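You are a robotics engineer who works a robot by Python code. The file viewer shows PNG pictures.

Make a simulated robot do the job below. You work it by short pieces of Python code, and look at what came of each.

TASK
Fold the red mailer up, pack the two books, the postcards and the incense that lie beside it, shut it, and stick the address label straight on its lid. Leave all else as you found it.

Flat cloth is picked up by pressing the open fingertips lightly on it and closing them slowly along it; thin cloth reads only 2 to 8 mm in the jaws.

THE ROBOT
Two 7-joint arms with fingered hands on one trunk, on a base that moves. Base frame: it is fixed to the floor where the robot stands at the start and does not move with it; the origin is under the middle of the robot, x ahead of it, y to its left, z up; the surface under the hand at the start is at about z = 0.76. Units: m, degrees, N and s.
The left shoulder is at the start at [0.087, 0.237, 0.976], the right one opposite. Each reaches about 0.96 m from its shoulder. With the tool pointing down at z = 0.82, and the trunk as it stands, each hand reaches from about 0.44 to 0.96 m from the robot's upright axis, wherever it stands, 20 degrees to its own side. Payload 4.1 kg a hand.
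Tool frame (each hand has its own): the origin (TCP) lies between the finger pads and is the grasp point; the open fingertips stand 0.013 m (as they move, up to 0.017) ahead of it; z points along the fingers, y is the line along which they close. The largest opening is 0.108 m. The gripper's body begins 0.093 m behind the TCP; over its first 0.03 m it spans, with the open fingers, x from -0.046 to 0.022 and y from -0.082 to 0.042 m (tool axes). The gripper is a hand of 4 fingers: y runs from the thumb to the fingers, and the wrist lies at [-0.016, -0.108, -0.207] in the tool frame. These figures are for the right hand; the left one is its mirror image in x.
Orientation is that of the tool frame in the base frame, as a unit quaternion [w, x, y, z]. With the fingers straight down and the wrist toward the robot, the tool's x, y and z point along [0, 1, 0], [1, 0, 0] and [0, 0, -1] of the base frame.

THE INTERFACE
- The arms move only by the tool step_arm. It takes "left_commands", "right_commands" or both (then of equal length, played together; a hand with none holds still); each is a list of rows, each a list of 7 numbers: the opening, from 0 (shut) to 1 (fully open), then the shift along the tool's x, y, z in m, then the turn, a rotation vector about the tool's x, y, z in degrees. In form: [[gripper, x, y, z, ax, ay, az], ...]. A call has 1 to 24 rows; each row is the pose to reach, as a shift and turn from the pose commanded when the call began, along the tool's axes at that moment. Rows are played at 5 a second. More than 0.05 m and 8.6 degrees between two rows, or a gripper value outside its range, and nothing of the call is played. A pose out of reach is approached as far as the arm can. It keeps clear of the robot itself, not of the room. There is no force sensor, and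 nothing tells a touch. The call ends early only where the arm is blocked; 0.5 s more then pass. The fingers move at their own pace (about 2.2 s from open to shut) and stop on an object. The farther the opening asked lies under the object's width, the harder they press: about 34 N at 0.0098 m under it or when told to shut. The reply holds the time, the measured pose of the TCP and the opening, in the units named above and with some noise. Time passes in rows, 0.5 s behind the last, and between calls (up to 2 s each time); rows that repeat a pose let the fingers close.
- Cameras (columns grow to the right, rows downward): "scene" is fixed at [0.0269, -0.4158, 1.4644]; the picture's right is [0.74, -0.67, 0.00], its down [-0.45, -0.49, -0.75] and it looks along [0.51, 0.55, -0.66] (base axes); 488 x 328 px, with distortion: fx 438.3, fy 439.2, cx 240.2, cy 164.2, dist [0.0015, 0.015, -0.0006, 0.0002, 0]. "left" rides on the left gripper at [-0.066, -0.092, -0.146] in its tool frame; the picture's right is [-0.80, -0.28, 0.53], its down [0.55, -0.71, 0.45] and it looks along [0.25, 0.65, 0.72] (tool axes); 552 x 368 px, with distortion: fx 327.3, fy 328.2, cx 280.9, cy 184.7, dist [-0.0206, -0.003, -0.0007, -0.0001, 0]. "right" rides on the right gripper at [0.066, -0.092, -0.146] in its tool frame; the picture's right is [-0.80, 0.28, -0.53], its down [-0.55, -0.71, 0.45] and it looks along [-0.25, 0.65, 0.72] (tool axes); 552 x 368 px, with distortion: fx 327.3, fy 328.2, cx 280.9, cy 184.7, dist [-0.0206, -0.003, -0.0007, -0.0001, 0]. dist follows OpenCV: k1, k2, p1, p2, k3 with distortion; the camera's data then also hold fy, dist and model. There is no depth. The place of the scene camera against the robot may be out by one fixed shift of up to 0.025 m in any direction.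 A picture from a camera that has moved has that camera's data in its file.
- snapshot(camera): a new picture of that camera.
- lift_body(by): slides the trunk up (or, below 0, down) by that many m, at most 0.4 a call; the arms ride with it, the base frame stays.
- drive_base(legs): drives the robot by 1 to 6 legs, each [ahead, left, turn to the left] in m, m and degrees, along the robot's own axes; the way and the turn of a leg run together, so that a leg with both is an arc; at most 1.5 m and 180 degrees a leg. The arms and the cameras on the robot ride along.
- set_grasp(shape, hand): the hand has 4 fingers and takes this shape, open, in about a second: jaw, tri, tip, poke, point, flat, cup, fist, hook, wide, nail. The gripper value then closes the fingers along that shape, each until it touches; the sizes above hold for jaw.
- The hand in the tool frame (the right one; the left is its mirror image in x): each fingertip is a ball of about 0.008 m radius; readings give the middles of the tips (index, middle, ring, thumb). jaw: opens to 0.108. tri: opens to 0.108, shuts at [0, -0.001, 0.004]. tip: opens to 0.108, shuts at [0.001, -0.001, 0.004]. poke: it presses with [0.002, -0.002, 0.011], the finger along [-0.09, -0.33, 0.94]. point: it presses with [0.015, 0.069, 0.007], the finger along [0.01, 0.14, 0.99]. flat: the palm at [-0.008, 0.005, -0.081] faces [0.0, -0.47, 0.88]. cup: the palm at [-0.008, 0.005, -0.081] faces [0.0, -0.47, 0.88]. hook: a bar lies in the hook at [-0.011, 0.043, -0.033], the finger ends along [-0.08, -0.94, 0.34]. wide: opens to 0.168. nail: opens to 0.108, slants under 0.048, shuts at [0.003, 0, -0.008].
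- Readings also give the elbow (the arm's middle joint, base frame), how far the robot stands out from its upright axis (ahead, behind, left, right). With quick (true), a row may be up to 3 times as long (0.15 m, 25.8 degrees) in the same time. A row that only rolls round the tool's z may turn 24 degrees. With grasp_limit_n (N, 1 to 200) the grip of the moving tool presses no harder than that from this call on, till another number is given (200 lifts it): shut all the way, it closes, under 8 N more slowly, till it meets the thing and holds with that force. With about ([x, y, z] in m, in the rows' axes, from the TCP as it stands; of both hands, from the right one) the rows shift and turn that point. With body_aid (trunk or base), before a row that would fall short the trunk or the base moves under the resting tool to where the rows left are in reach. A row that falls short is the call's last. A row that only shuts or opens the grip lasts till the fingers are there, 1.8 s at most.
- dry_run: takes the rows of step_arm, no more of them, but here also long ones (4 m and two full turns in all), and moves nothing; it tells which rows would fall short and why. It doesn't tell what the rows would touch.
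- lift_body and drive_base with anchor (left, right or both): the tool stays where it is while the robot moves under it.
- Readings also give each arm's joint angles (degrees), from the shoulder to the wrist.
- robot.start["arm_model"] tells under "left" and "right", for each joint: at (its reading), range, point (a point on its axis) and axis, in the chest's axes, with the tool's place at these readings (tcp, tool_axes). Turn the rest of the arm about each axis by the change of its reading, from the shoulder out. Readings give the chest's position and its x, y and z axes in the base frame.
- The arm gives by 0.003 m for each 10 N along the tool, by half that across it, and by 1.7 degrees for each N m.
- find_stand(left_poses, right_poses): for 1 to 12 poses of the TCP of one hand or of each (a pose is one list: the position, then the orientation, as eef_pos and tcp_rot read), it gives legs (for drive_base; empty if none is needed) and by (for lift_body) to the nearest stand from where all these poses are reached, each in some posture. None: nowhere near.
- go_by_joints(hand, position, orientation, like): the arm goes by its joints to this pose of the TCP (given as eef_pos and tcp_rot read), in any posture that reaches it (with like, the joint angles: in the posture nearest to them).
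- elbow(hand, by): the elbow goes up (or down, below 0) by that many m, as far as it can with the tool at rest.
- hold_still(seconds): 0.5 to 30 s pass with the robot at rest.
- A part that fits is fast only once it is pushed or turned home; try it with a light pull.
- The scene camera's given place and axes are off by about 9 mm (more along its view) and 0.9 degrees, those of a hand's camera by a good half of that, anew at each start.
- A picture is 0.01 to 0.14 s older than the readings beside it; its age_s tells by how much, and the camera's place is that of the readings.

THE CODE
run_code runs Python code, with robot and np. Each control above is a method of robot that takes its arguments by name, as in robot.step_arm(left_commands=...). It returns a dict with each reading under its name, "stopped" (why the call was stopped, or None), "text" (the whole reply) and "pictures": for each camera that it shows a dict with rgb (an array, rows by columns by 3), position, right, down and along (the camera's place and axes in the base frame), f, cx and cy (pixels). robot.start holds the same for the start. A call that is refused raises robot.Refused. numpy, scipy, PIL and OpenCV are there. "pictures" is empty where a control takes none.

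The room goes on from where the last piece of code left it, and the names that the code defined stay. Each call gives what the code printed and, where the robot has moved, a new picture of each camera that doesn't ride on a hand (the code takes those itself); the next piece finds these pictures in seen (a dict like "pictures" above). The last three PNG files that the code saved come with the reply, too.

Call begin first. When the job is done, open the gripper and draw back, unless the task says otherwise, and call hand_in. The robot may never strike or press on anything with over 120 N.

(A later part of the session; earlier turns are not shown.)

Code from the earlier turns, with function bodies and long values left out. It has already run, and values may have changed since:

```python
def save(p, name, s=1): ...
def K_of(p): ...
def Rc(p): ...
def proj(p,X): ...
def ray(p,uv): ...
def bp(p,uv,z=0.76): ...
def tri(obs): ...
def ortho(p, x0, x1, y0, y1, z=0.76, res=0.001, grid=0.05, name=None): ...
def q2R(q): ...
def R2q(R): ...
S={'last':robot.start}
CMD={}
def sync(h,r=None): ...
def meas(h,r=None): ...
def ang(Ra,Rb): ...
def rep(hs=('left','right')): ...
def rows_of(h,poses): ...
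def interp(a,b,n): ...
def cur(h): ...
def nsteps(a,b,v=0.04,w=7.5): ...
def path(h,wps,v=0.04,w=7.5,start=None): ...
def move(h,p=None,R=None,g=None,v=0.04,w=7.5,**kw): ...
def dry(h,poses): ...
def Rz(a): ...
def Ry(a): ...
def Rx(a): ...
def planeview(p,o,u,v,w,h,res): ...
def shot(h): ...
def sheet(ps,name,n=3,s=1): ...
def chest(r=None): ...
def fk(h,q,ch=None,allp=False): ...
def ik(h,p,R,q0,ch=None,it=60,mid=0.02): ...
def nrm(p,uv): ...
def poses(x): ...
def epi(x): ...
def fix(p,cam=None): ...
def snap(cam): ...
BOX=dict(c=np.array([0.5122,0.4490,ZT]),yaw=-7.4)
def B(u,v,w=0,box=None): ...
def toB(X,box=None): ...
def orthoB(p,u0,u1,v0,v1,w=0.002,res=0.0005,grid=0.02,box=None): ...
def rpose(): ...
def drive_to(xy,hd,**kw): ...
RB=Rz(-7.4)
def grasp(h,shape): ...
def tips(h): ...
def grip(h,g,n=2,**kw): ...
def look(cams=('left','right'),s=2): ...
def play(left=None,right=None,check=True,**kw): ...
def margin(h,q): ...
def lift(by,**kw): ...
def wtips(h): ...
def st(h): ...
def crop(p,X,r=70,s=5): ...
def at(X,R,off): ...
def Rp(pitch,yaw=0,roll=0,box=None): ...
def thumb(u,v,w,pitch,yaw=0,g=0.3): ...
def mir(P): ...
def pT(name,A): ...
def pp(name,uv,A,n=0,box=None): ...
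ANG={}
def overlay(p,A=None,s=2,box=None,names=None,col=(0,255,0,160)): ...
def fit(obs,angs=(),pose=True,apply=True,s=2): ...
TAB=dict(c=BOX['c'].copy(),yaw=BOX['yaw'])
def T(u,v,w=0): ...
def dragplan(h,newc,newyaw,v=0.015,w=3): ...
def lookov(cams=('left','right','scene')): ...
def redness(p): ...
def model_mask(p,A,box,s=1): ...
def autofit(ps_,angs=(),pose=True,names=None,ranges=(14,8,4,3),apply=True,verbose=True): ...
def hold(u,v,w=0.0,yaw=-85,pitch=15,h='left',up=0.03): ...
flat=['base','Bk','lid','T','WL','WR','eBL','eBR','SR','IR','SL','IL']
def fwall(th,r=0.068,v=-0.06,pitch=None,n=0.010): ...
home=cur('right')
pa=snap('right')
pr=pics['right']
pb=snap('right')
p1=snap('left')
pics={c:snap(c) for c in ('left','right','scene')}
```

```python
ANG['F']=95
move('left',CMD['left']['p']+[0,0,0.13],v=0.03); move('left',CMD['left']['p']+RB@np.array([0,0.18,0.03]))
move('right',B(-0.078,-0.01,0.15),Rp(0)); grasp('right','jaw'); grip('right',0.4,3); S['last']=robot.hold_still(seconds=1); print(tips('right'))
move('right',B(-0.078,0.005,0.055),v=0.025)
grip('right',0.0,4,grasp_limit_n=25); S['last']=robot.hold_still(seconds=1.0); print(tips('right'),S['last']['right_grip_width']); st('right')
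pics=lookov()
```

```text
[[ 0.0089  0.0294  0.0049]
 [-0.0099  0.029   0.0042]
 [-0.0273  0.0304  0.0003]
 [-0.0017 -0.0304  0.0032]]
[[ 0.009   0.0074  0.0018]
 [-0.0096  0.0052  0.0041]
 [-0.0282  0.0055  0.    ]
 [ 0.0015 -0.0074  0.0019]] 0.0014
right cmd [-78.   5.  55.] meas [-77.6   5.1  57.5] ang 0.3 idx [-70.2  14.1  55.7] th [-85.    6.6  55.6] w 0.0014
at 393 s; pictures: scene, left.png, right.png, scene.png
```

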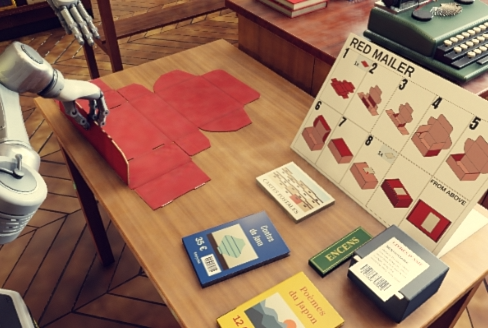

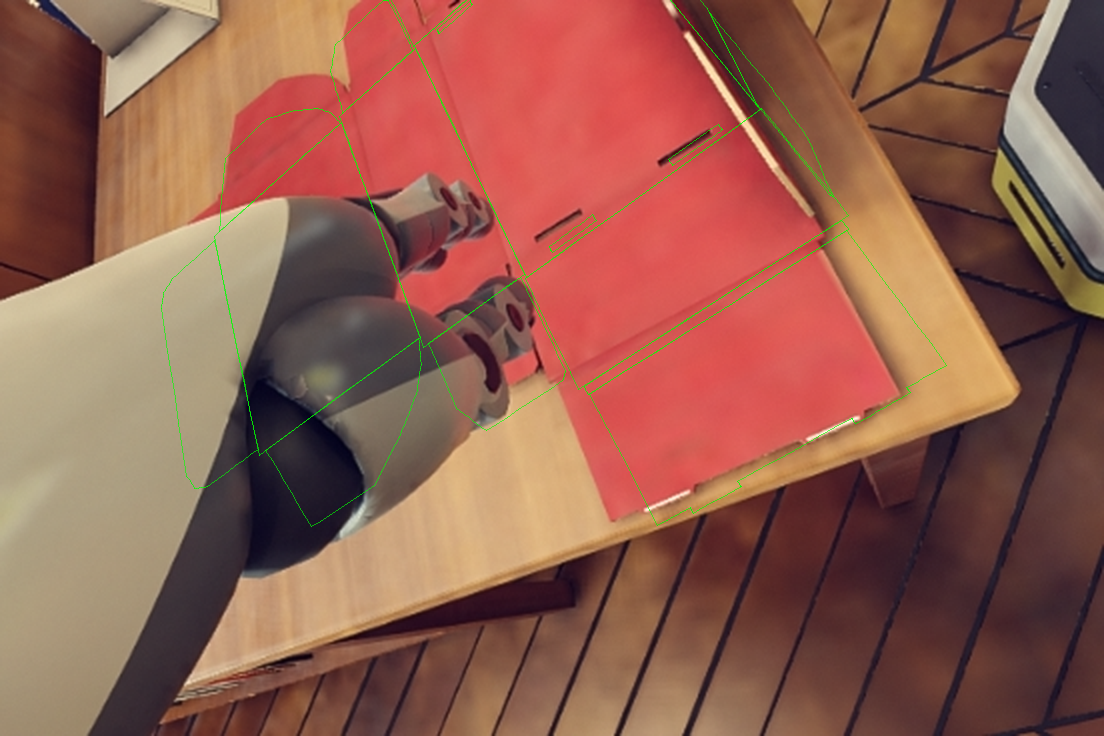

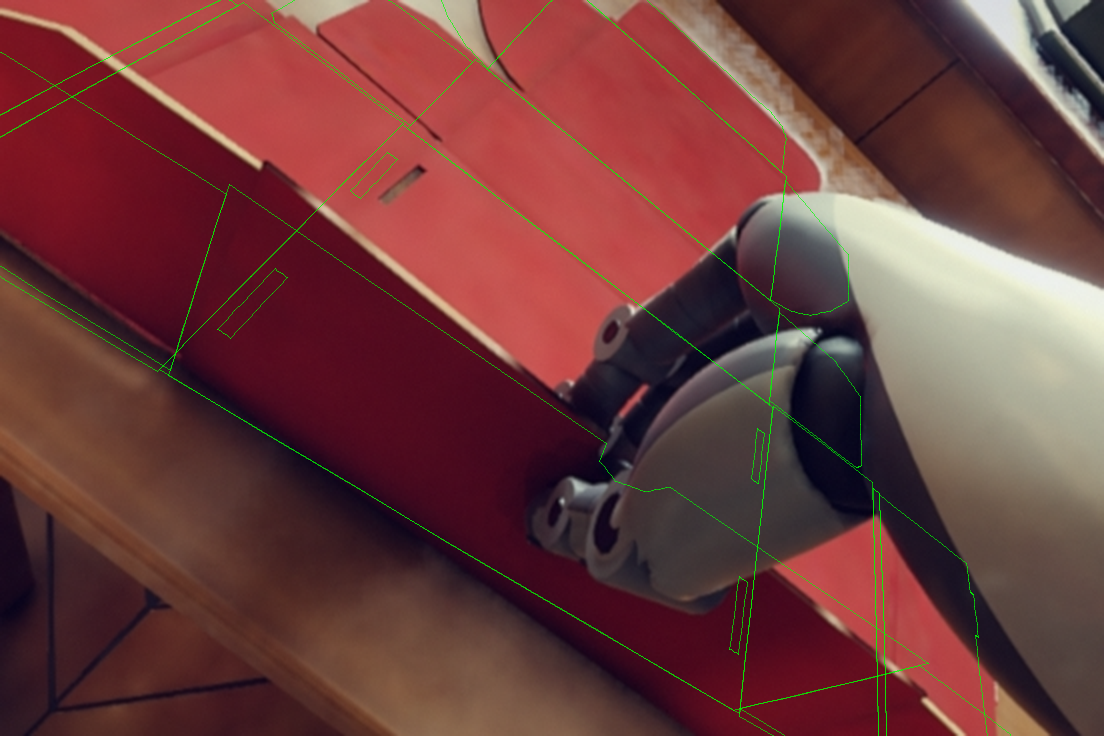

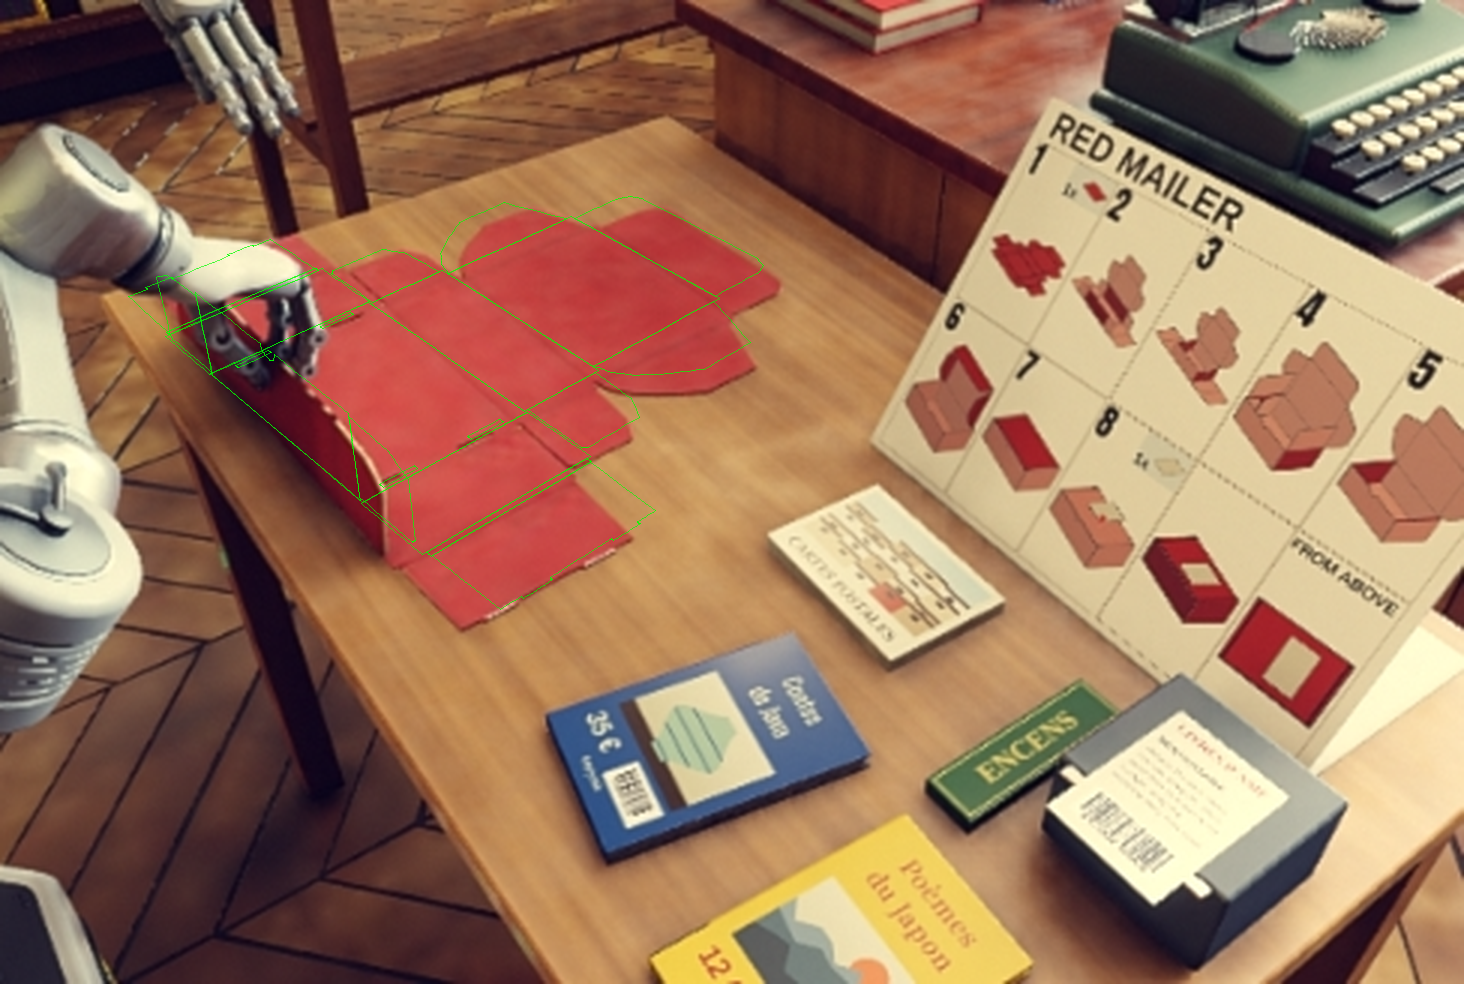

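```python
def refit(cams=('left','right','scene'),names=None,angs=(),rg=(16,10,6,3)):
    pics={c:snap(c) for c in cams}; S['pics']=pics
    autofit([pics['scene']],names=names or flat,ranges=rg,verbose=False); autofit(list(pics.values()),names=names or flat,ranges=(6,3),angs=angs)
    return pics
def show(pics,name='a.png'):
    sheet([overlay(p,s=1.5 if c!='scene' else 1.69) for c,p in pics.items()],name,2)
BOX['yaw']-=6; refit()
nc=T(-0.06,0.10); play(right=dragplan('right',nc,7.6,v=0.012,w=2)); BOX.update(c=nc,yaw=7.6)
pics=refit(); show(pics); rep()
print(toB(pp('WL',[(234,183),(292,183),(200,110)],ANG),TAB))
```

```text
autofit T [-92.1  -6.7   0. ] yaw -4.12 {} n 319 med 0.52
autofit T [-58.7  96.6   0. ] yaw 3.02 {} n 336 med 0.59
left p [0.4677 0.7727 0.9258] err [-1.6119  1.7611  0.7274] mm ang 0.5 w 0.0002 q [85.0, 65.4, -98.4, 92.6, 115.7, -48.7, -47.2] elb [0.1917, 0.9869, 1.3114]
right p [0.3935 0.5493 0.8188] err [0.6229 0.3484 3.8   ] mm ang 0.3 w 0.0017 q [49.4, 17.2, -70.2, 94.9, 17.3, -73.3, 65.0] elb [0.1018, 0.2181, 1.0086]
t 395.4 stopped None
[[0.1383 0.3189 0.0015]
 [0.1954 0.3294 0.0015]
 [0.1181 0.241  0.0015]]
at 395 s; pictures: scene, a.png
```

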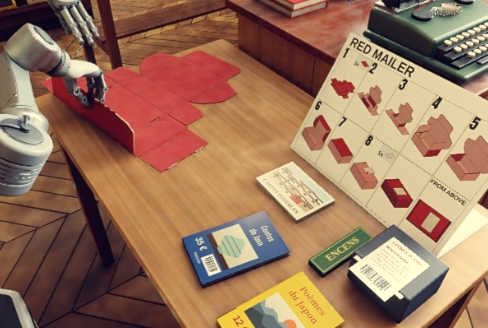

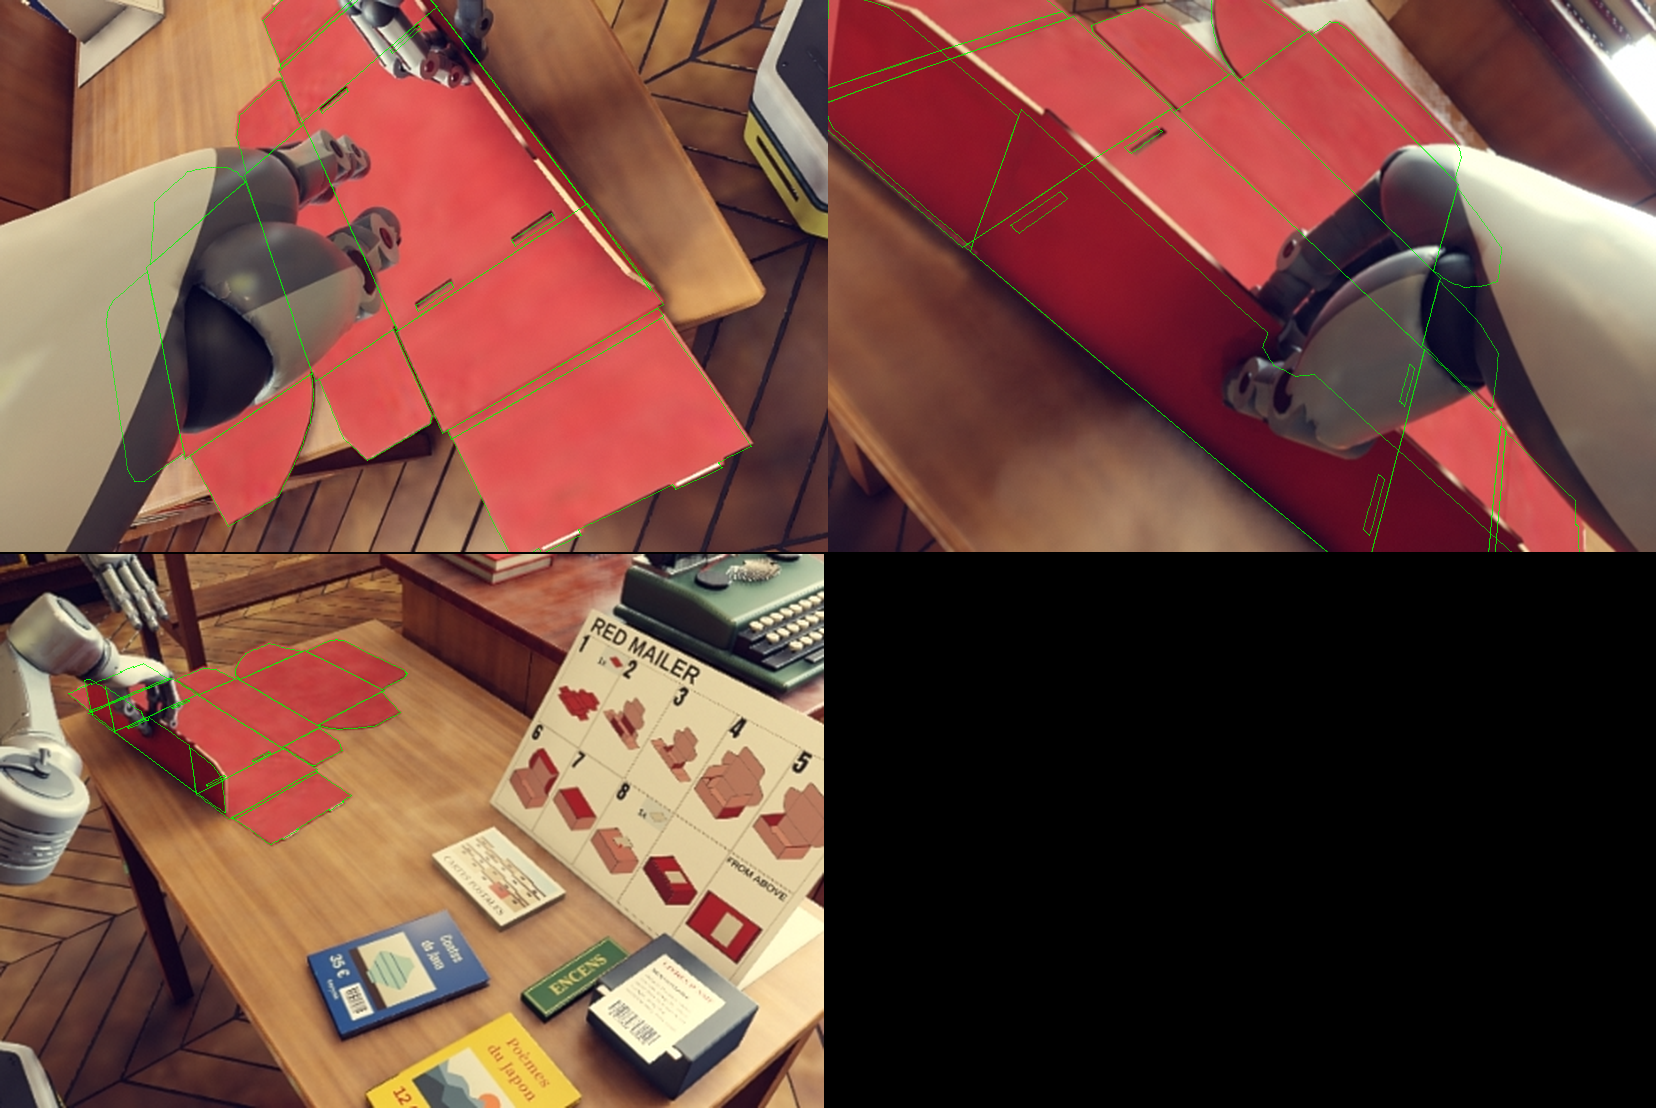

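```python
nc=BOX['c']+RB@np.array([0,0.015,0]); play(right=dragplan('right',nc,BOX['yaw']+1,v=0.01)); BOX.update(c=nc,yaw=BOX['yaw']+1)
grip('right',0.4,3,grasp_limit_n=200); move('right',CMD['right']['p']+[0,0,0.11],v=0.03)
grasp('right','flat')
drive_to(T(-0.68,0.19),-3); rep()
pics=refit(); show(pics)
FR=tips('right')[1].copy(); print(tips('right'))
```

```text
base [-0.1387  0.7212 -3.2   ] None
left p [0.5511 1.0059 0.9259] err [0. 0. 0.] mm ang 0.0 w 0.0002 q [84.9, 65.5, -98.4, 92.6, 115.7, -48.6, -47.3] elb [0.2579, 1.1981, 1.3099]
right p [0.4961 0.7934 0.9284] err [0. 0. 0.] mm ang 0.0 w 0.0001 q [57.1, 17.6, -64.3, 103.7, 25.4, -85.2, 63.8] elb [0.2646, 0.4307, 1.0542]
t 403.2 stopped None
autofit T [-58.4 109.6   0. ] yaw 4.48 {} n 287 med 0.54
[[ 0.0136  0.104  -0.0268]
 [-0.0119  0.1149 -0.0215]
 [-0.0346  0.1048 -0.0263]
 [ 0.0135  0.052  -0.0302]]
at 403 s; pictures: scene, a.png
```

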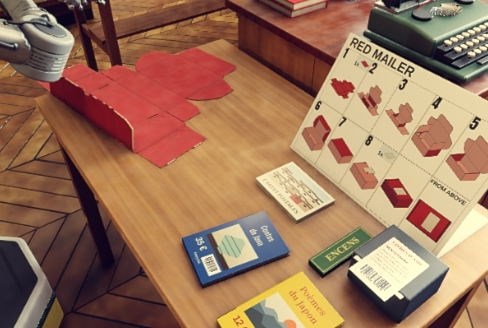

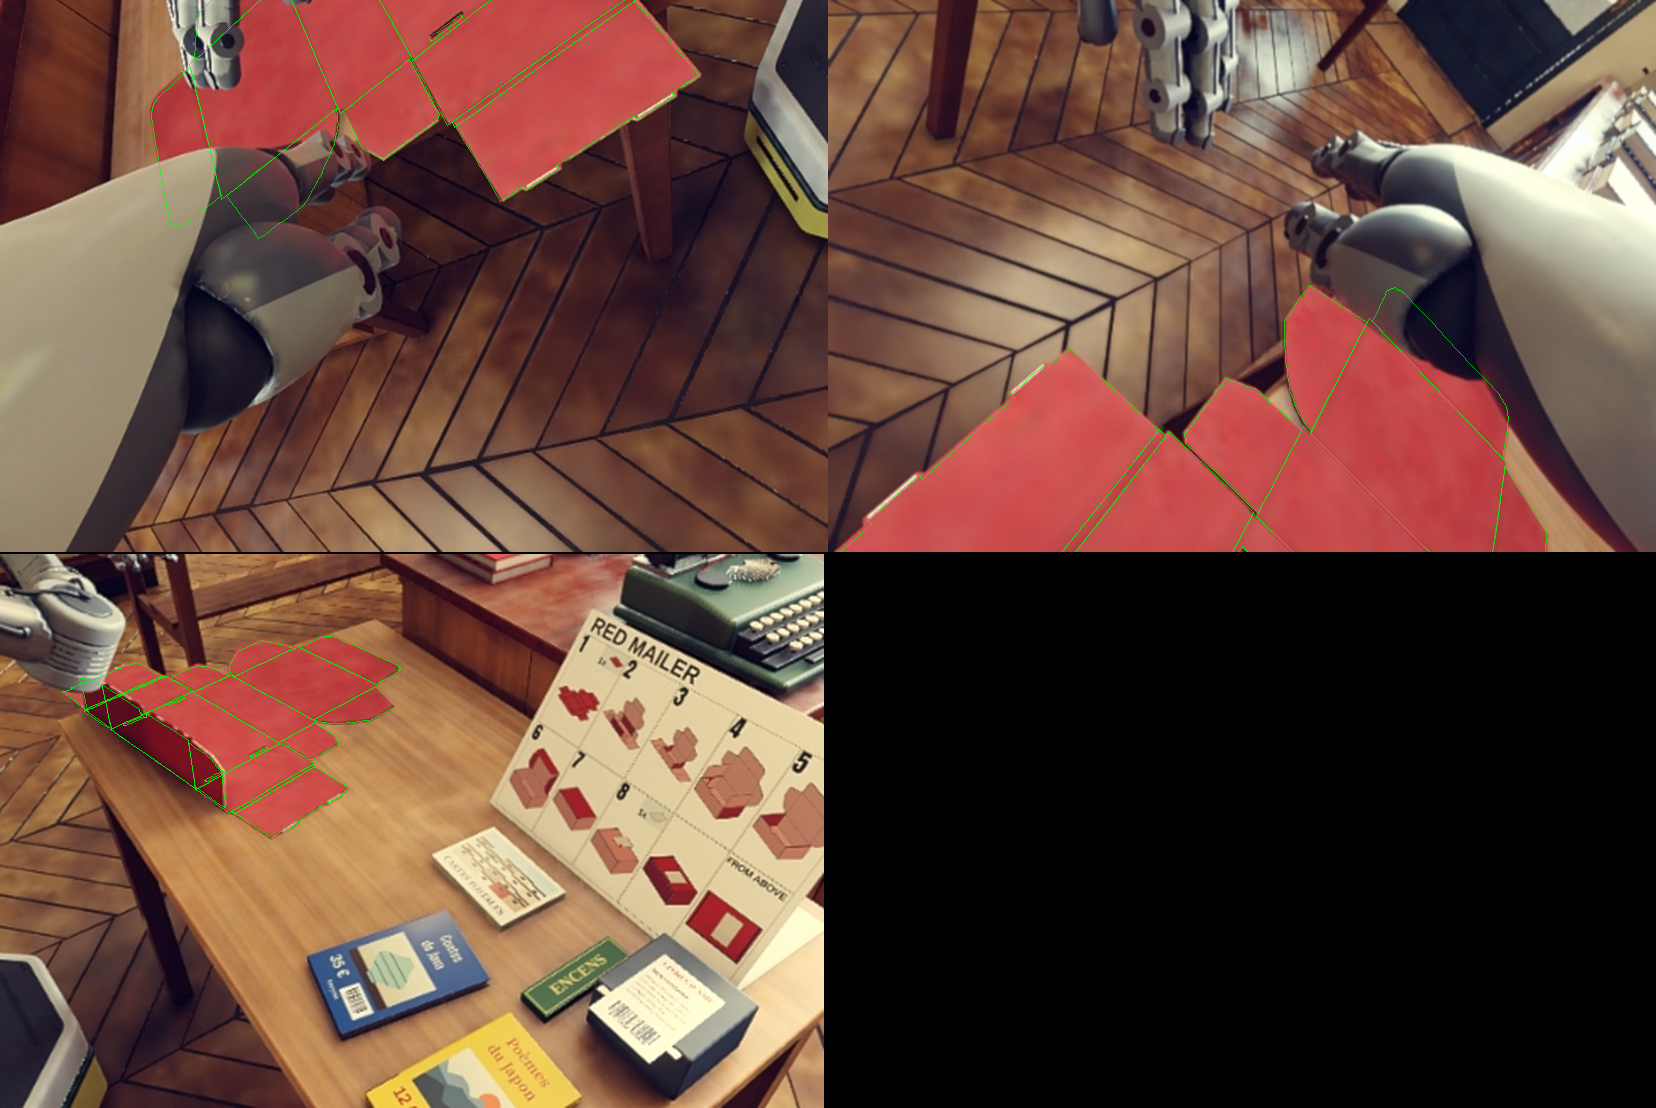

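```python
IDX=np.array([-0.0131,0.1033,-0.0262])
def lflat(u,v,w,delta,yaw=-90,off=IDX):
    R=Rp(-28+delta,yaw); return (at(B(u,v,w),R,off),R,1.0)
def bwall(th,r=0.10,v=0.085,delta=None,yaw=None,n=0.009):
    t=np.radians(th); u=0.082+r*np.cos(t)+n*np.sin(t); w=0.001+r*np.sin(t)-n*np.cos(t)
    return lflat(u,v,w,np.interp(th,[30,80,150],[6,12,35]) if delta is None else delta,np.interp(th,[30,80],[-85,-92]) if yaw is None else yaw)
wps=[lflat(0.24,0.24,0.10,6,-80),lflat(0.24,0.23,-0.02,6,-80),lflat(0.24,0.165,-0.02,6,-80),lflat(0.235,0.165,0.05,6,-80),lflat(0.22,0.085,0.05,6,-80),bwall(32),bwall(60),bwall(90),bwall(120),bwall(145)]
print(dry('left',wps))
q=S['last']['left_joint angles']
for w_ in wps:
    q,e,a,pts=ik('left',w_[0],w_[1],q); print(q.round(0),round(e,4),toB(pts[5],TAB),toB(pts[3],TAB))
RH=Rp(15,85); print(dry('right',[(at(B(0.02,0.01,0.14),RH,FR),RH,1),(at(B(0.02,0.01,0.0),RH,FR),RH,1),(at(B(0.03,-0.2,0.0),RH,FR),RH,1)]))
```

```text
left hand would fall short: row 1, 2, 3, 4, 5, 6, 9, 10 (row 1: the arm is stretched; short by 0.041 m and 7.0 degrees; the last pose is in reach with the trunk moved by -0.1 m; with body_aid the robot looks for a place from which the rows are in reach)
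left fingertips at the last pose, as now bent (base frame): [[0.466, 0.648, 0.825], [0.491, 0.64, 0.819], [0.515, 0.648, 0.824], [0.463, 0.698, 0.834]]
[ 56.  24. -11.  26.  90. -74. -90.] 0.0173 [0.0414 0.6412 0.1937] [-0.2649  0.5501  0.3212]
[ 49.  19. -11.  26.  90. -68. -96.] 0.0744 [-0.001   0.6022  0.098 ] [-0.2895  0.5292  0.2705]
[ 51.  15. -14.  26.  90. -63. -94.] 0.0733 [0.0112 0.5413 0.095 ] [-0.2823  0.4978  0.269 ]
[ 55.  17. -14.  26.  90. -66. -90.] 0.0315 [0.0396 0.5606 0.1481] [-0.266   0.5082  0.2972]
[ 56.  12. -18.  26.  90. -60. -86.] 0.0227 [0.0482 0.4842 0.1441] [-0.2604  0.4688  0.2954]
[ 58.  11. -16.  21.  89. -65. -93.] 0.0004 [0.0443 0.4888 0.136 ] [-0.2545  0.4618  0.3044]
[ 46.  17. -22.  56.  82. -69. -70.] 0.0 [0.033  0.4795 0.1878] [-0.304   0.5153  0.2468]
[ 42.  25. -32.  76.  81. -68. -55.] 0.0 [-0.0002  0.459   0.2307] [-0.3278  0.5634  0.2408]
[ 42.  32. -44.  92.  75. -66. -37.] 0.0 [-0.0458  0.423   0.262 ] [-0.3379  0.6043  0.2555]
[ 45.  35. -55.  99.  70. -65. -26.] 0.0 [-0.0751  0.3898  0.2654] [-0.3314  0.6185  0.2742]
every row is in reach
right fingertips at the last pose, as now bent (base frame): [[0.489, 0.356, 0.767], [0.514, 0.365, 0.759], [0.537, 0.357, 0.767], [0.487, 0.308, 0.784]]
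at 403 s; pictures: scene
```

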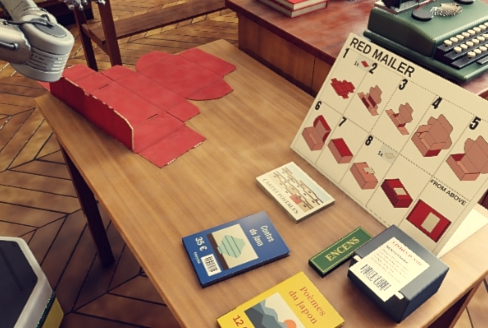

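```python
RH=Rp(15,85)
play(left=path('left',[(CMD['left']['p']+[0,0,0.12],)]),right=path('right',[(CMD['right']['p']+[0,-0.1,0.1],),(at(B(-0.05,0.0,0.25),RH,FR),RH)]))
drive_to(T(-0.59,0.19),-3); lift(-0.10); rep()
print(dry('left',wps))
print(dry('right',[(at(B(0.02,0.01,0.14),RH,FR),RH,1),(at(B(0.02,0.01,0.0),RH,FR),RH,1),(at(B(0.03,-0.2,0.0),RH,FR),RH,1)]))
```

```text
base [-0.0451  0.7143 -3.1   ] None
chest [-0.0399, 0.7152, 1.14] None
left p [0.639  0.9953 0.9452] err [0. 0. 0.] mm ang 0.0 w 0.0002 q [93.5, 67.8, -94.5, 90.0, 121.7, -61.1, -47.1] elb [0.3392, 1.1862, 1.2592]
right p [0.4954 0.4341 0.9183] err [0. 0. 0.] mm ang 0.0 w 0.0001 q [53.1, 64.2, -40.7, 117.4, 97.1, -84.6, -32.1] elb [0.248, 0.1647, 1.0884]
t 410.1 stopped None
every row is in reach
left fingertips at the last pose, as now bent (base frame): [[0.47, 0.65, 0.826], [0.495, 0.642, 0.82], [0.518, 0.65, 0.826], [0.467, 0.7, 0.835]]
every row is in reach
right fingertips at the last pose, as now bent (base frame): [[0.491, 0.36, 0.768], [0.516, 0.369, 0.761], [0.538, 0.36, 0.768], [0.489, 0.311, 0.785]]
at 410 s; pictures: scene
```

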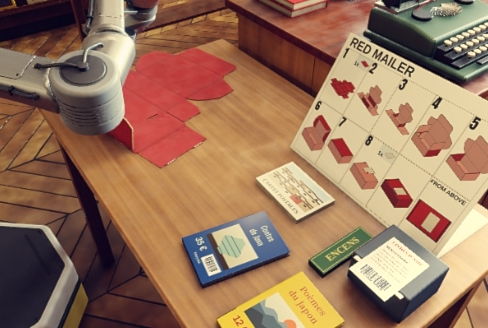

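```python
move('right',at(B(0.02,0.01,0.14),RH,FR),RH)
hold(0.02,0.01,-0.002,yaw=85,h='right'); print(wtips('right')*1000,ang(meas('right')[1],CMD['right']['R']))
play(left=path('left',[wps[0],wps[1]],v=0.035)); print(wtips('left')*1000)
play(left=path('left',[wps[2]],v=0.02)); print(wtips('left')*1000); rep()
pics={c:snap(c) for c in ('left','right','scene')}; show(pics)
```

```text
[[ -1.3698   2.2799  12.3495]
 [ 22.511   12.4022   6.5887]
 [ 45.2424  -0.7751  12.4647]
 [ -7.0991 -46.723   28.7686]] 1.3344759154354555
[[243.5512 230.1219 -19.7363]
 [268.8068 222.3983 -21.0508]
 [291.1798 236.4594 -19.2079]
 [233.9046 278.3183 -33.9444]]
[[244.7059 165.7811 -21.0284]
 [269.9649 158.0875 -22.4499]
 [292.3287 172.1757 -20.7062]
 [234.9407 213.9629 -35.205 ]]
left p [0.69   0.8362 0.6762] err [ 3.9778  1.2351 -0.8109] mm ang 0.4 w 0.0002 q [55.4, 39.5, -65.6, 56.0, 137.7, -44.0, -84.1] elb [0.3696, 1.1001, 0.9969]
right p [0.4776 0.464  0.7731] err [2.9652 2.5075 6.0274] mm ang 2.3 w 0.0001 q [41.1, 57.1, -48.8, 116.6, 81.4, -73.5, -34.4] elb [0.2265, 0.1796, 1.007]
t 418.0 stopped None
at 418 s; pictures: scene, a.png
```

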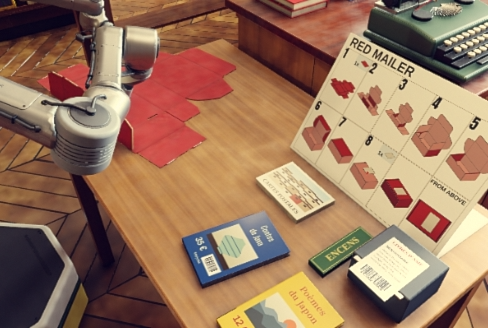

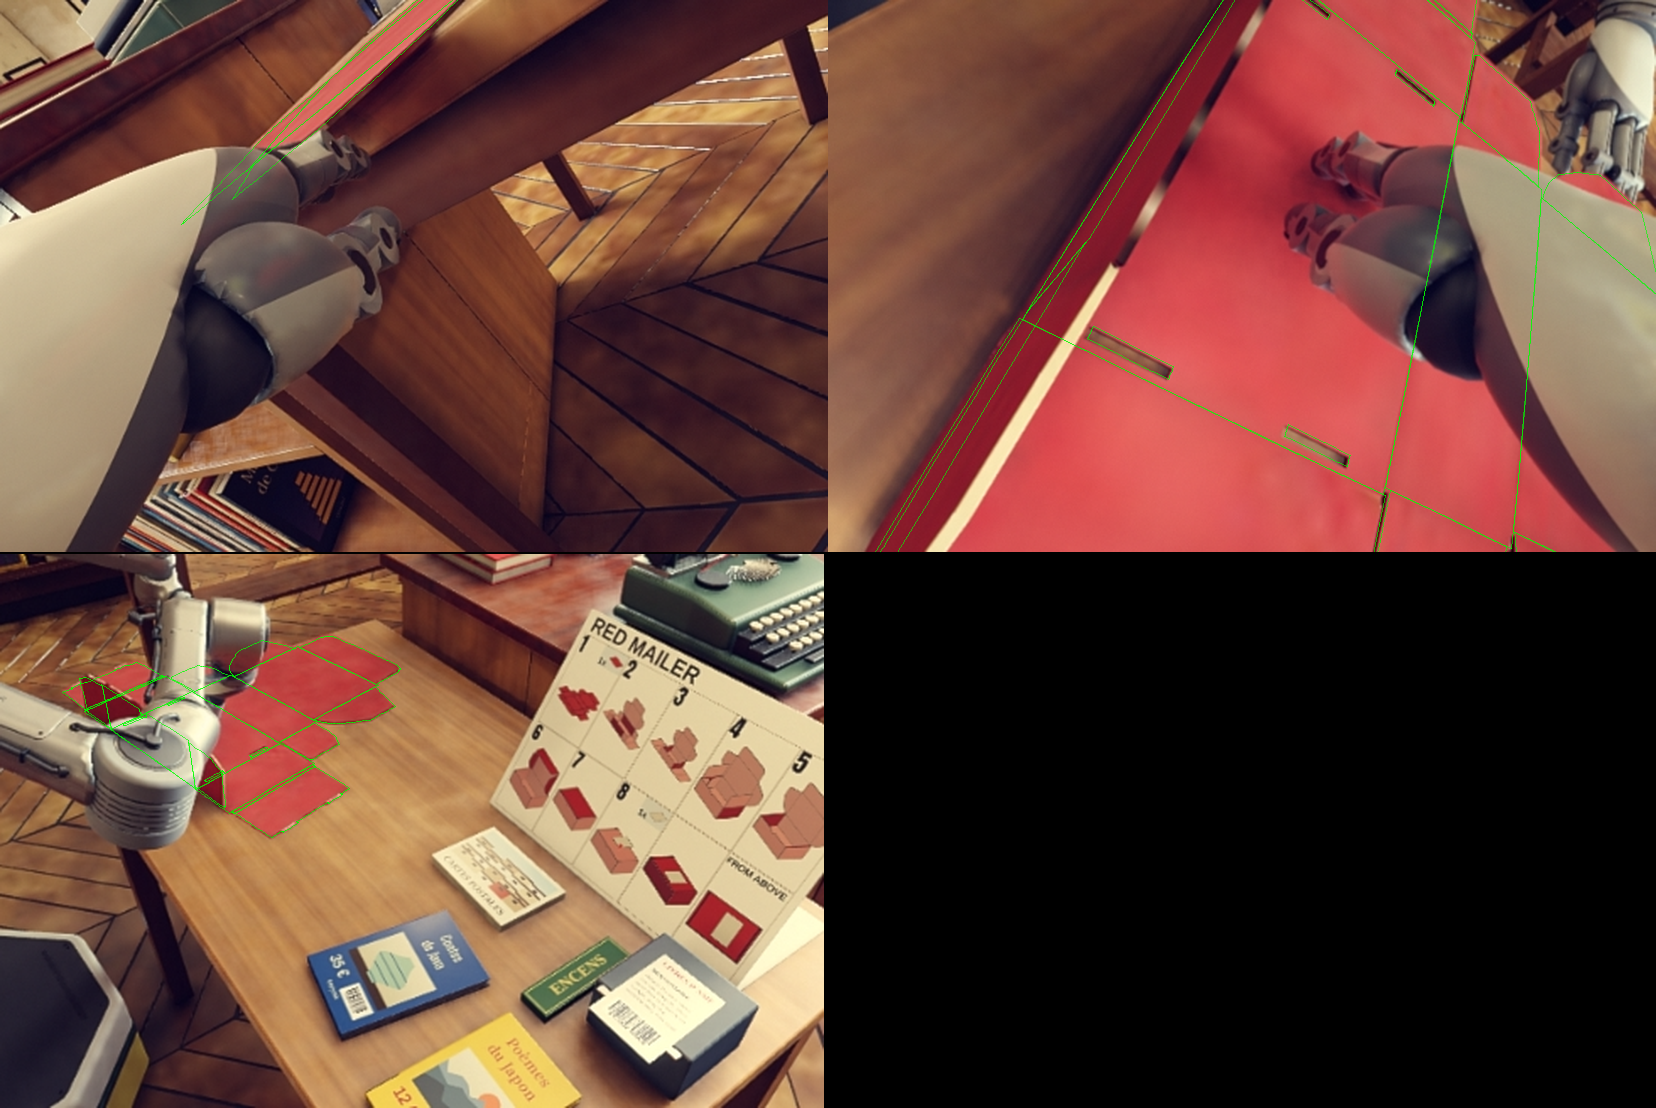

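```python
play(left=path('left',[lflat(0.24,0.163,0.015,6,-80),lflat(0.235,0.14,0.05,6,-80),lflat(0.215,0.085,0.05,6,-80),bwall(32)],v=0.015)); print(wtips('left')*1000)
ANG['Bk']=32
pics={c:snap(c) for c in ('left','right','scene')}; show(pics)
```

```text
[[177.0915  83.683   55.4364]
 [200.711   74.6687  47.5826]
 [224.2782  86.6456  49.2571]
 [170.973  133.4728  34.5756]]
at 421 s; pictures: scene, a.png
```

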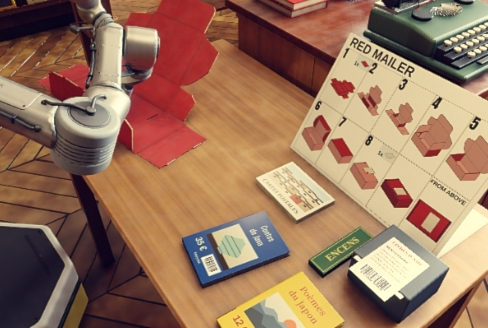

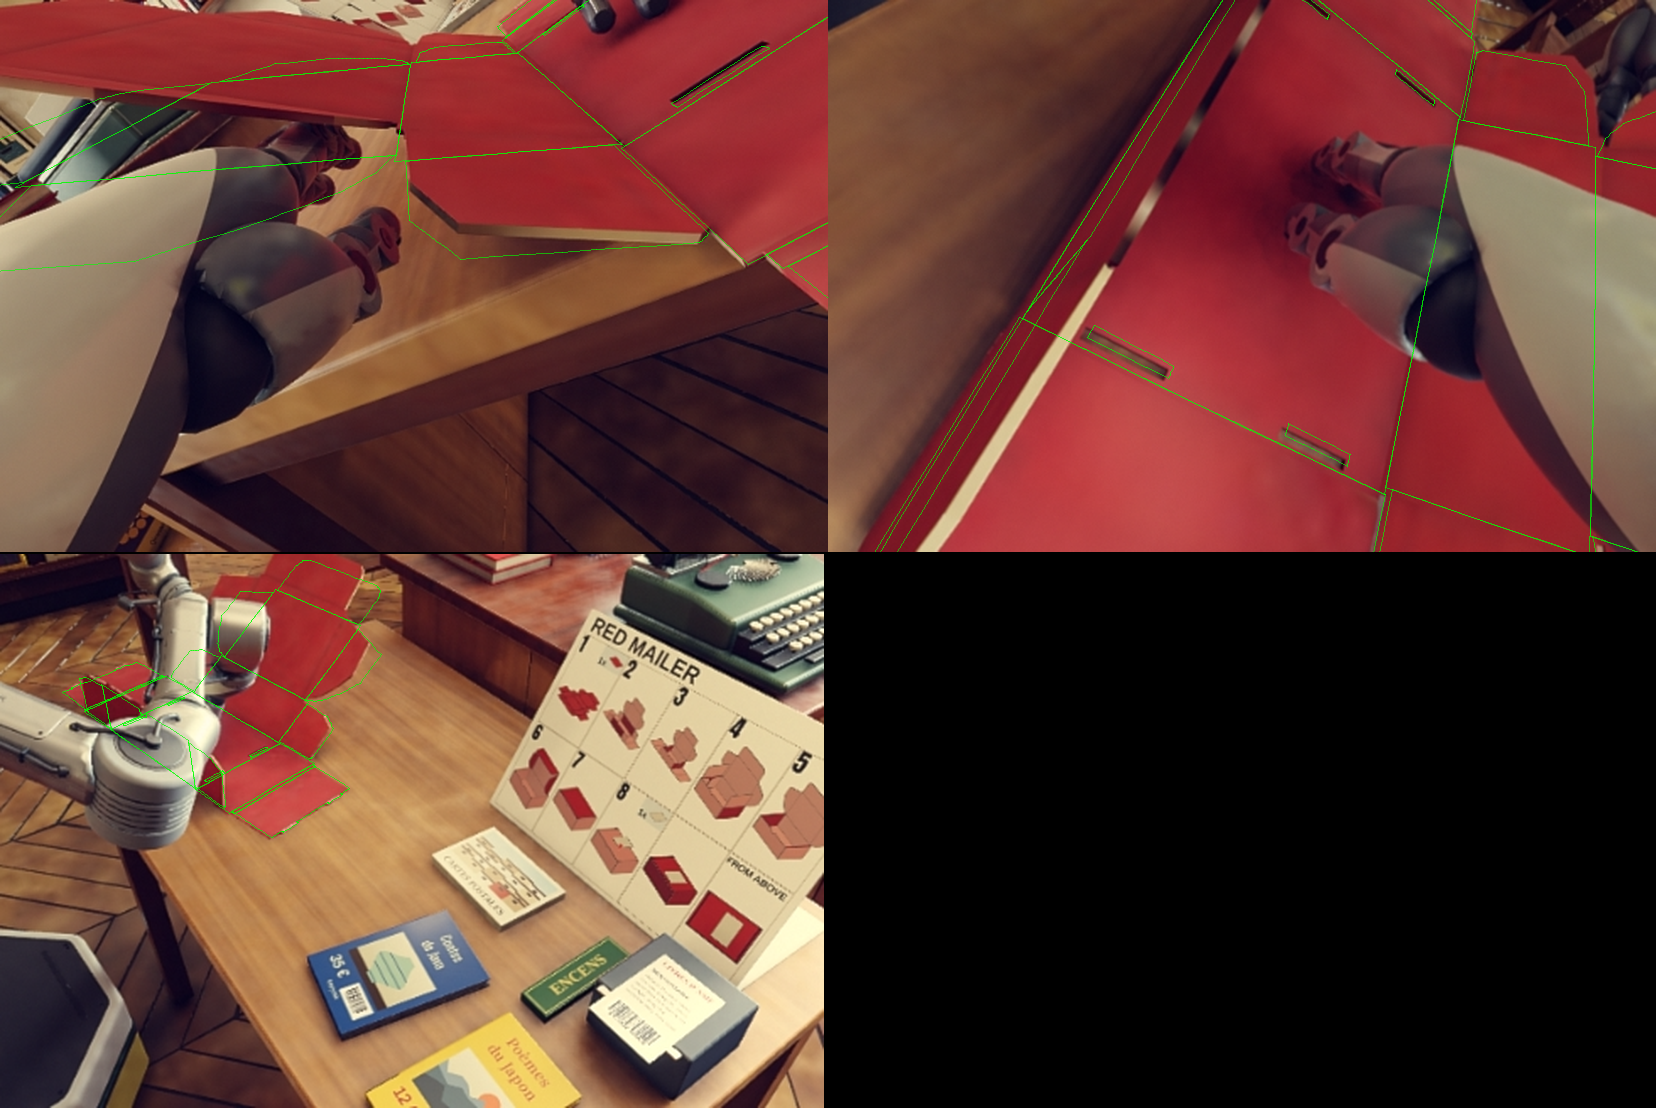

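```python
play(left=[bwall(t,r=0.097,v=0.075) for t in range(36,86,4)]); print(wtips('left')*1000); print(wtips('right')*1000)
ANG['Bk']=84
pics={c:snap(c) for c in ('left','right','scene')}; show(pics)
```

```text
[[105.262   75.3106  97.8838]
 [128.9983  63.1884  93.4741]
 [153.7809  72.0708  96.4047]
 [106.2548 126.1976  88.5729]]
[[ -1.7846   5.3926  15.329 ]
 [ 23.4002  14.1242   8.3241]
 [ 44.828    2.3561  15.6432]
 [ -7.5756 -43.8651  30.9444]]
at 424 s; pictures: scene, a.png
```

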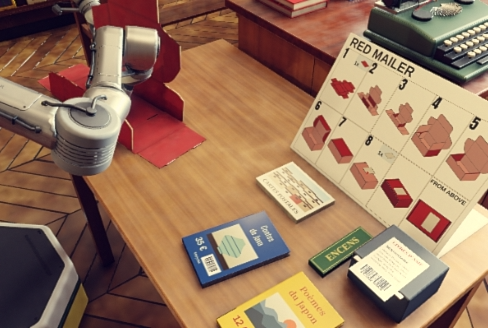

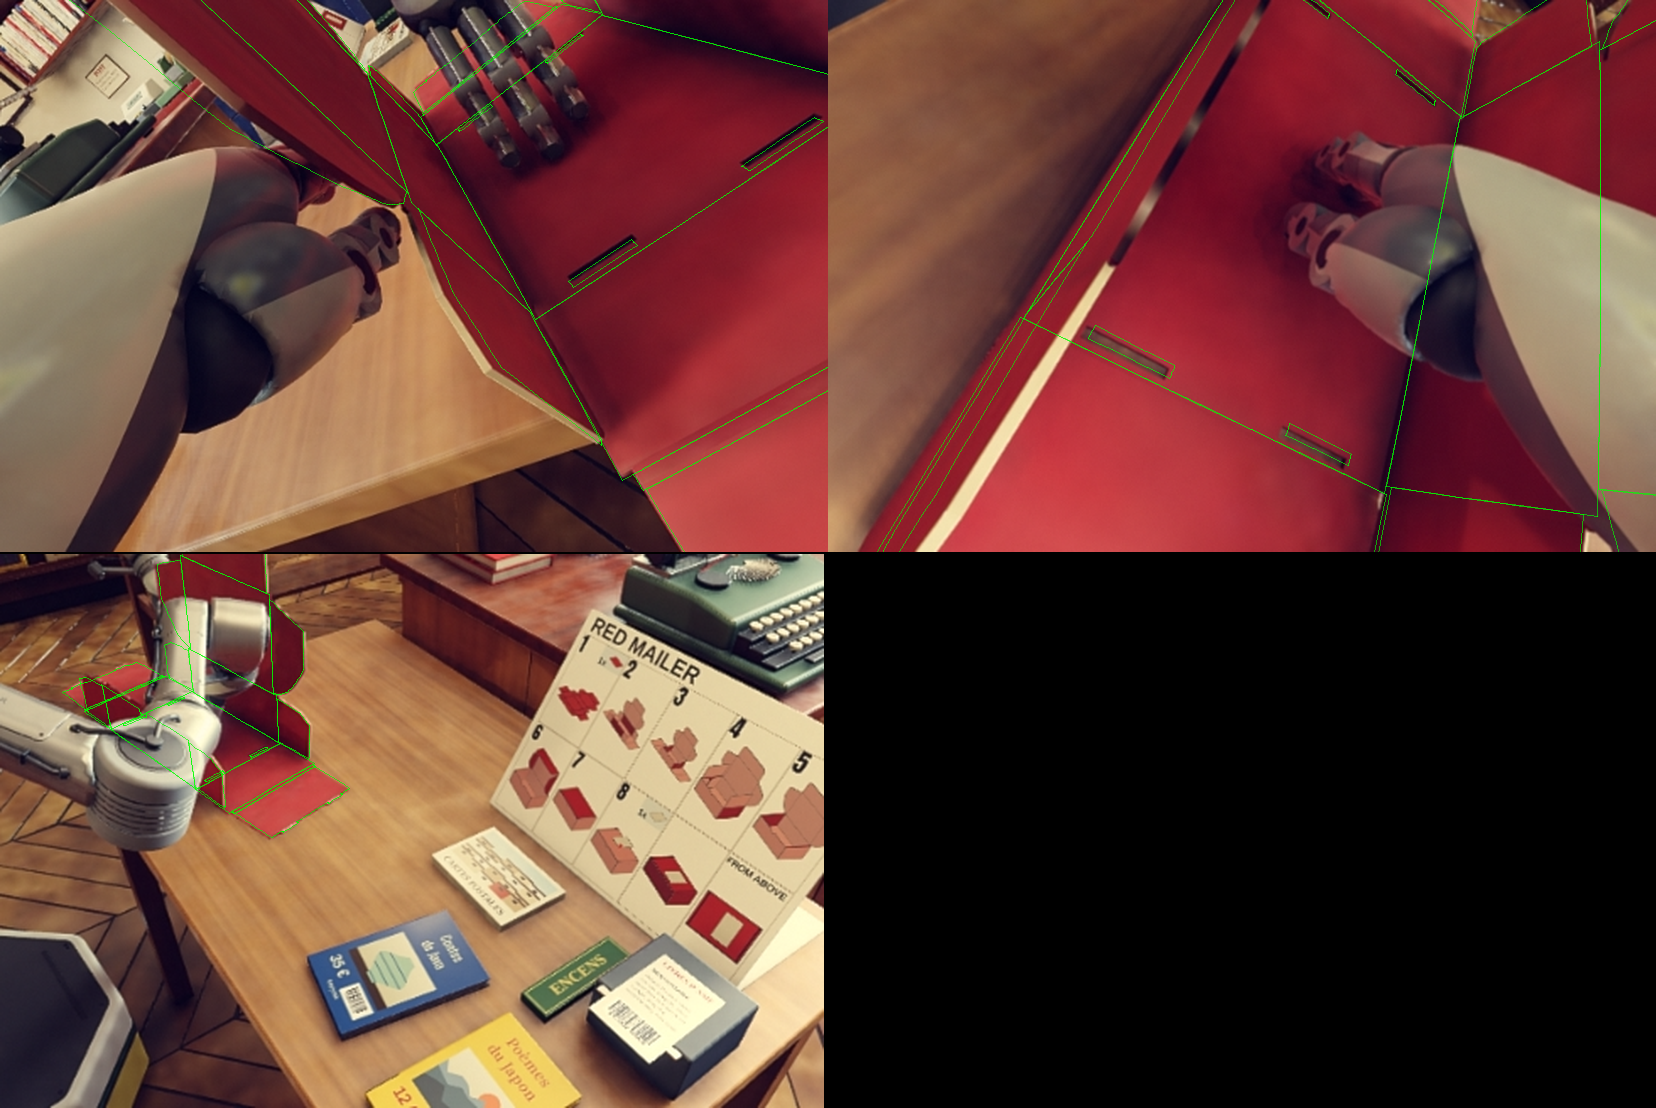

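```python
play(left=[bwall(t,r=0.097,v=0.075) for t in (88,92)]); S['last']=robot.hold_still(seconds=20)
play(left=[bwall(t,r=0.100,v=0.075) for t in range(86,37,-6)])
hold(-0.015,-0.185,-0.005,yaw=85,h='right',up=0.035); print(wtips('right')*1000,ang(meas('right')[1],CMD['right']['R'])); rep()
ANG['Bk']=40
flat2=['base','SR','IR','SL','IL']
pics=refit(names=flat2,rg=(6,3)); show(pics)
```

```text
[[ -38.3654 -189.9061   12.0973]
 [ -13.842  -177.4231    9.2617]
 [   8.2406 -193.0551   12.2298]
 [ -44.2071 -239.0256   28.1237]] 1.796333332220175
left p [0.6317 0.7404 0.7537] err [ 2.9672 -0.5696 -0.2341] mm ang 0.3 w 0.0001 q [66.6, 45.9, -80.2, 82.7, 135.9, -28.7, -67.3] elb [0.391, 1.1169, 1.0683]
right p [0.4558 0.2658 0.7706] err [0.8429 1.444  6.5274] mm ang 1.8 w 0.0001 q [31.3, 73.9, -39.6, 106.0, 97.1, -72.4, -62.1] elb [0.1418, 0.1151, 1.0602]
t 451.9 stopped None
autofit T [-58.6 107.5   0. ] yaw 3.83 {} n 109 med 0.46
at 452 s; pictures: scene, a.png
```

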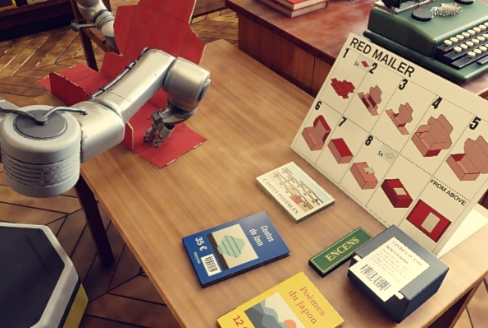

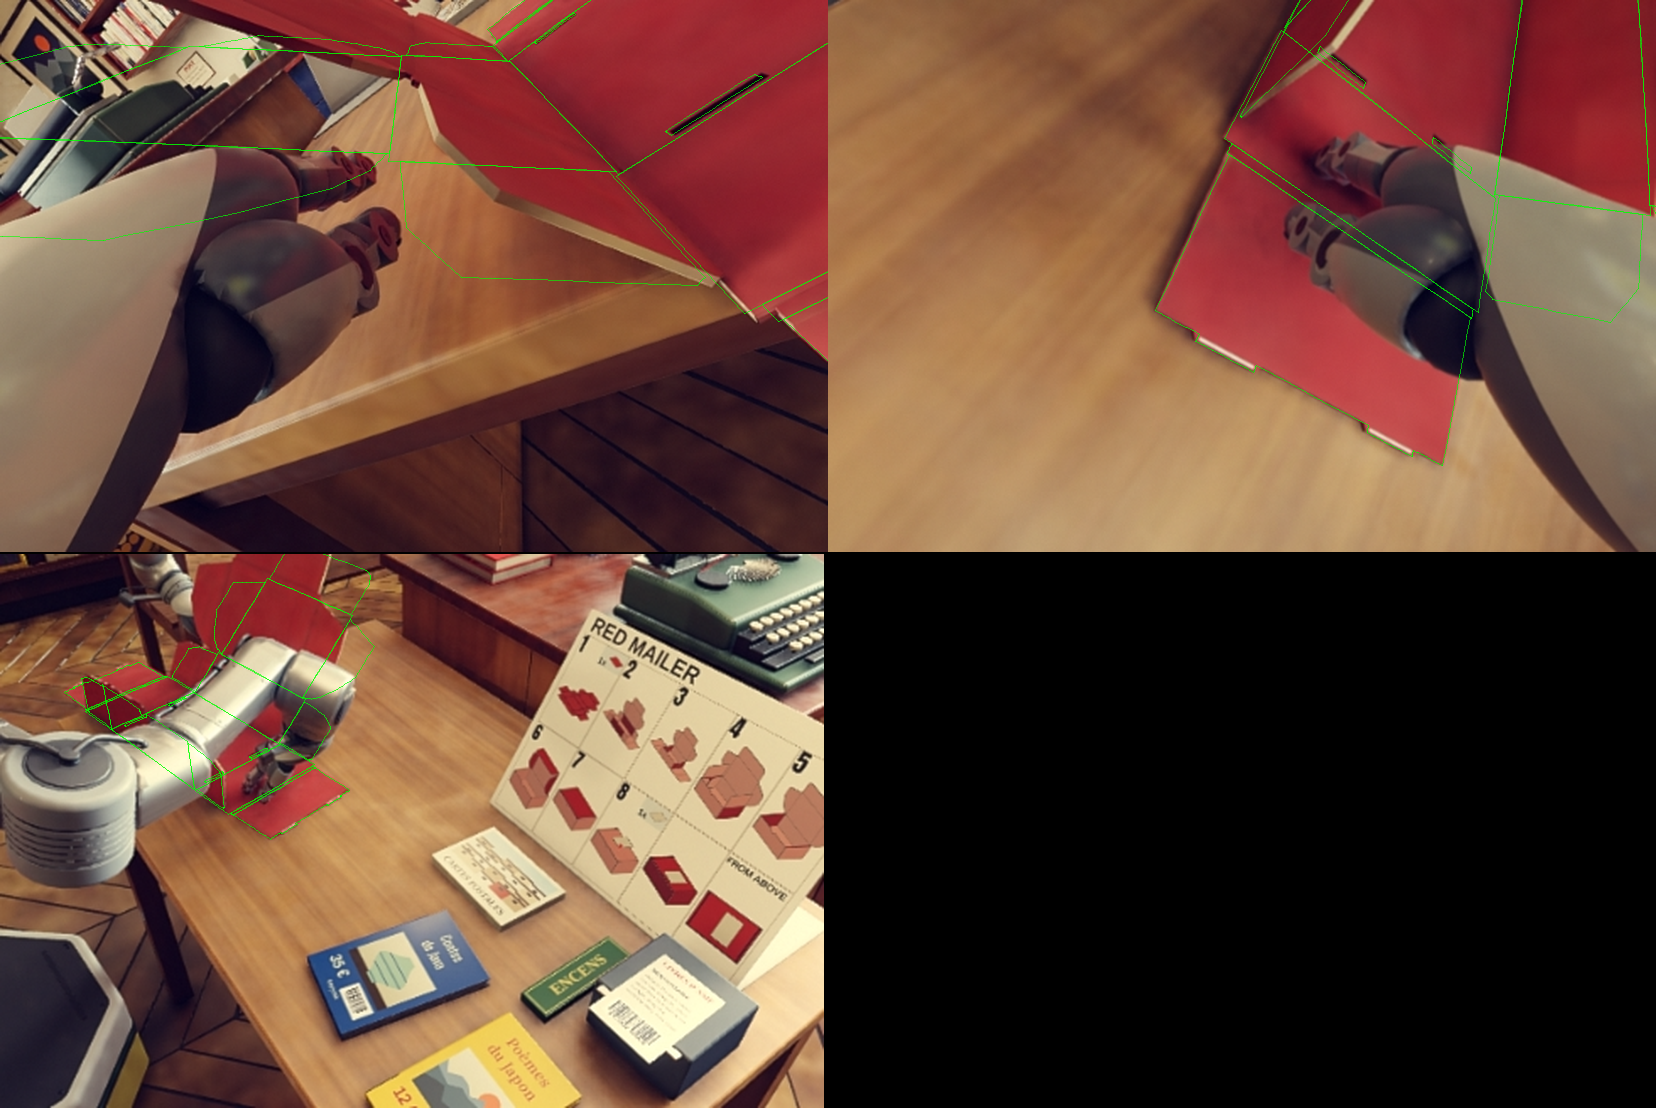

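```python
play(left=path('left',[bwall(44,r=0.095,v=0.02,yaw=-95,delta=8)],v=0.02))
play(left=[bwall(t,r=0.092,v=0.02,yaw=-95) for t in range(50,113,5)]); print(wtips('left')*1000)
ANG['Bk']=110
pics=refit(names=flat2,rg=(6,3)); show(pics)
```

```text
[[ 63.6051  19.2667  90.3196]
 [ 85.6121   6.6965  86.3536]
 [110.7897  13.5937  90.8454]
 [ 66.5448  70.3874  89.0828]]
autofit T [-64.6 103.2   0. ] yaw 6.17 {} n 131 med 0.51
at 456 s; pictures: scene, a.png
```

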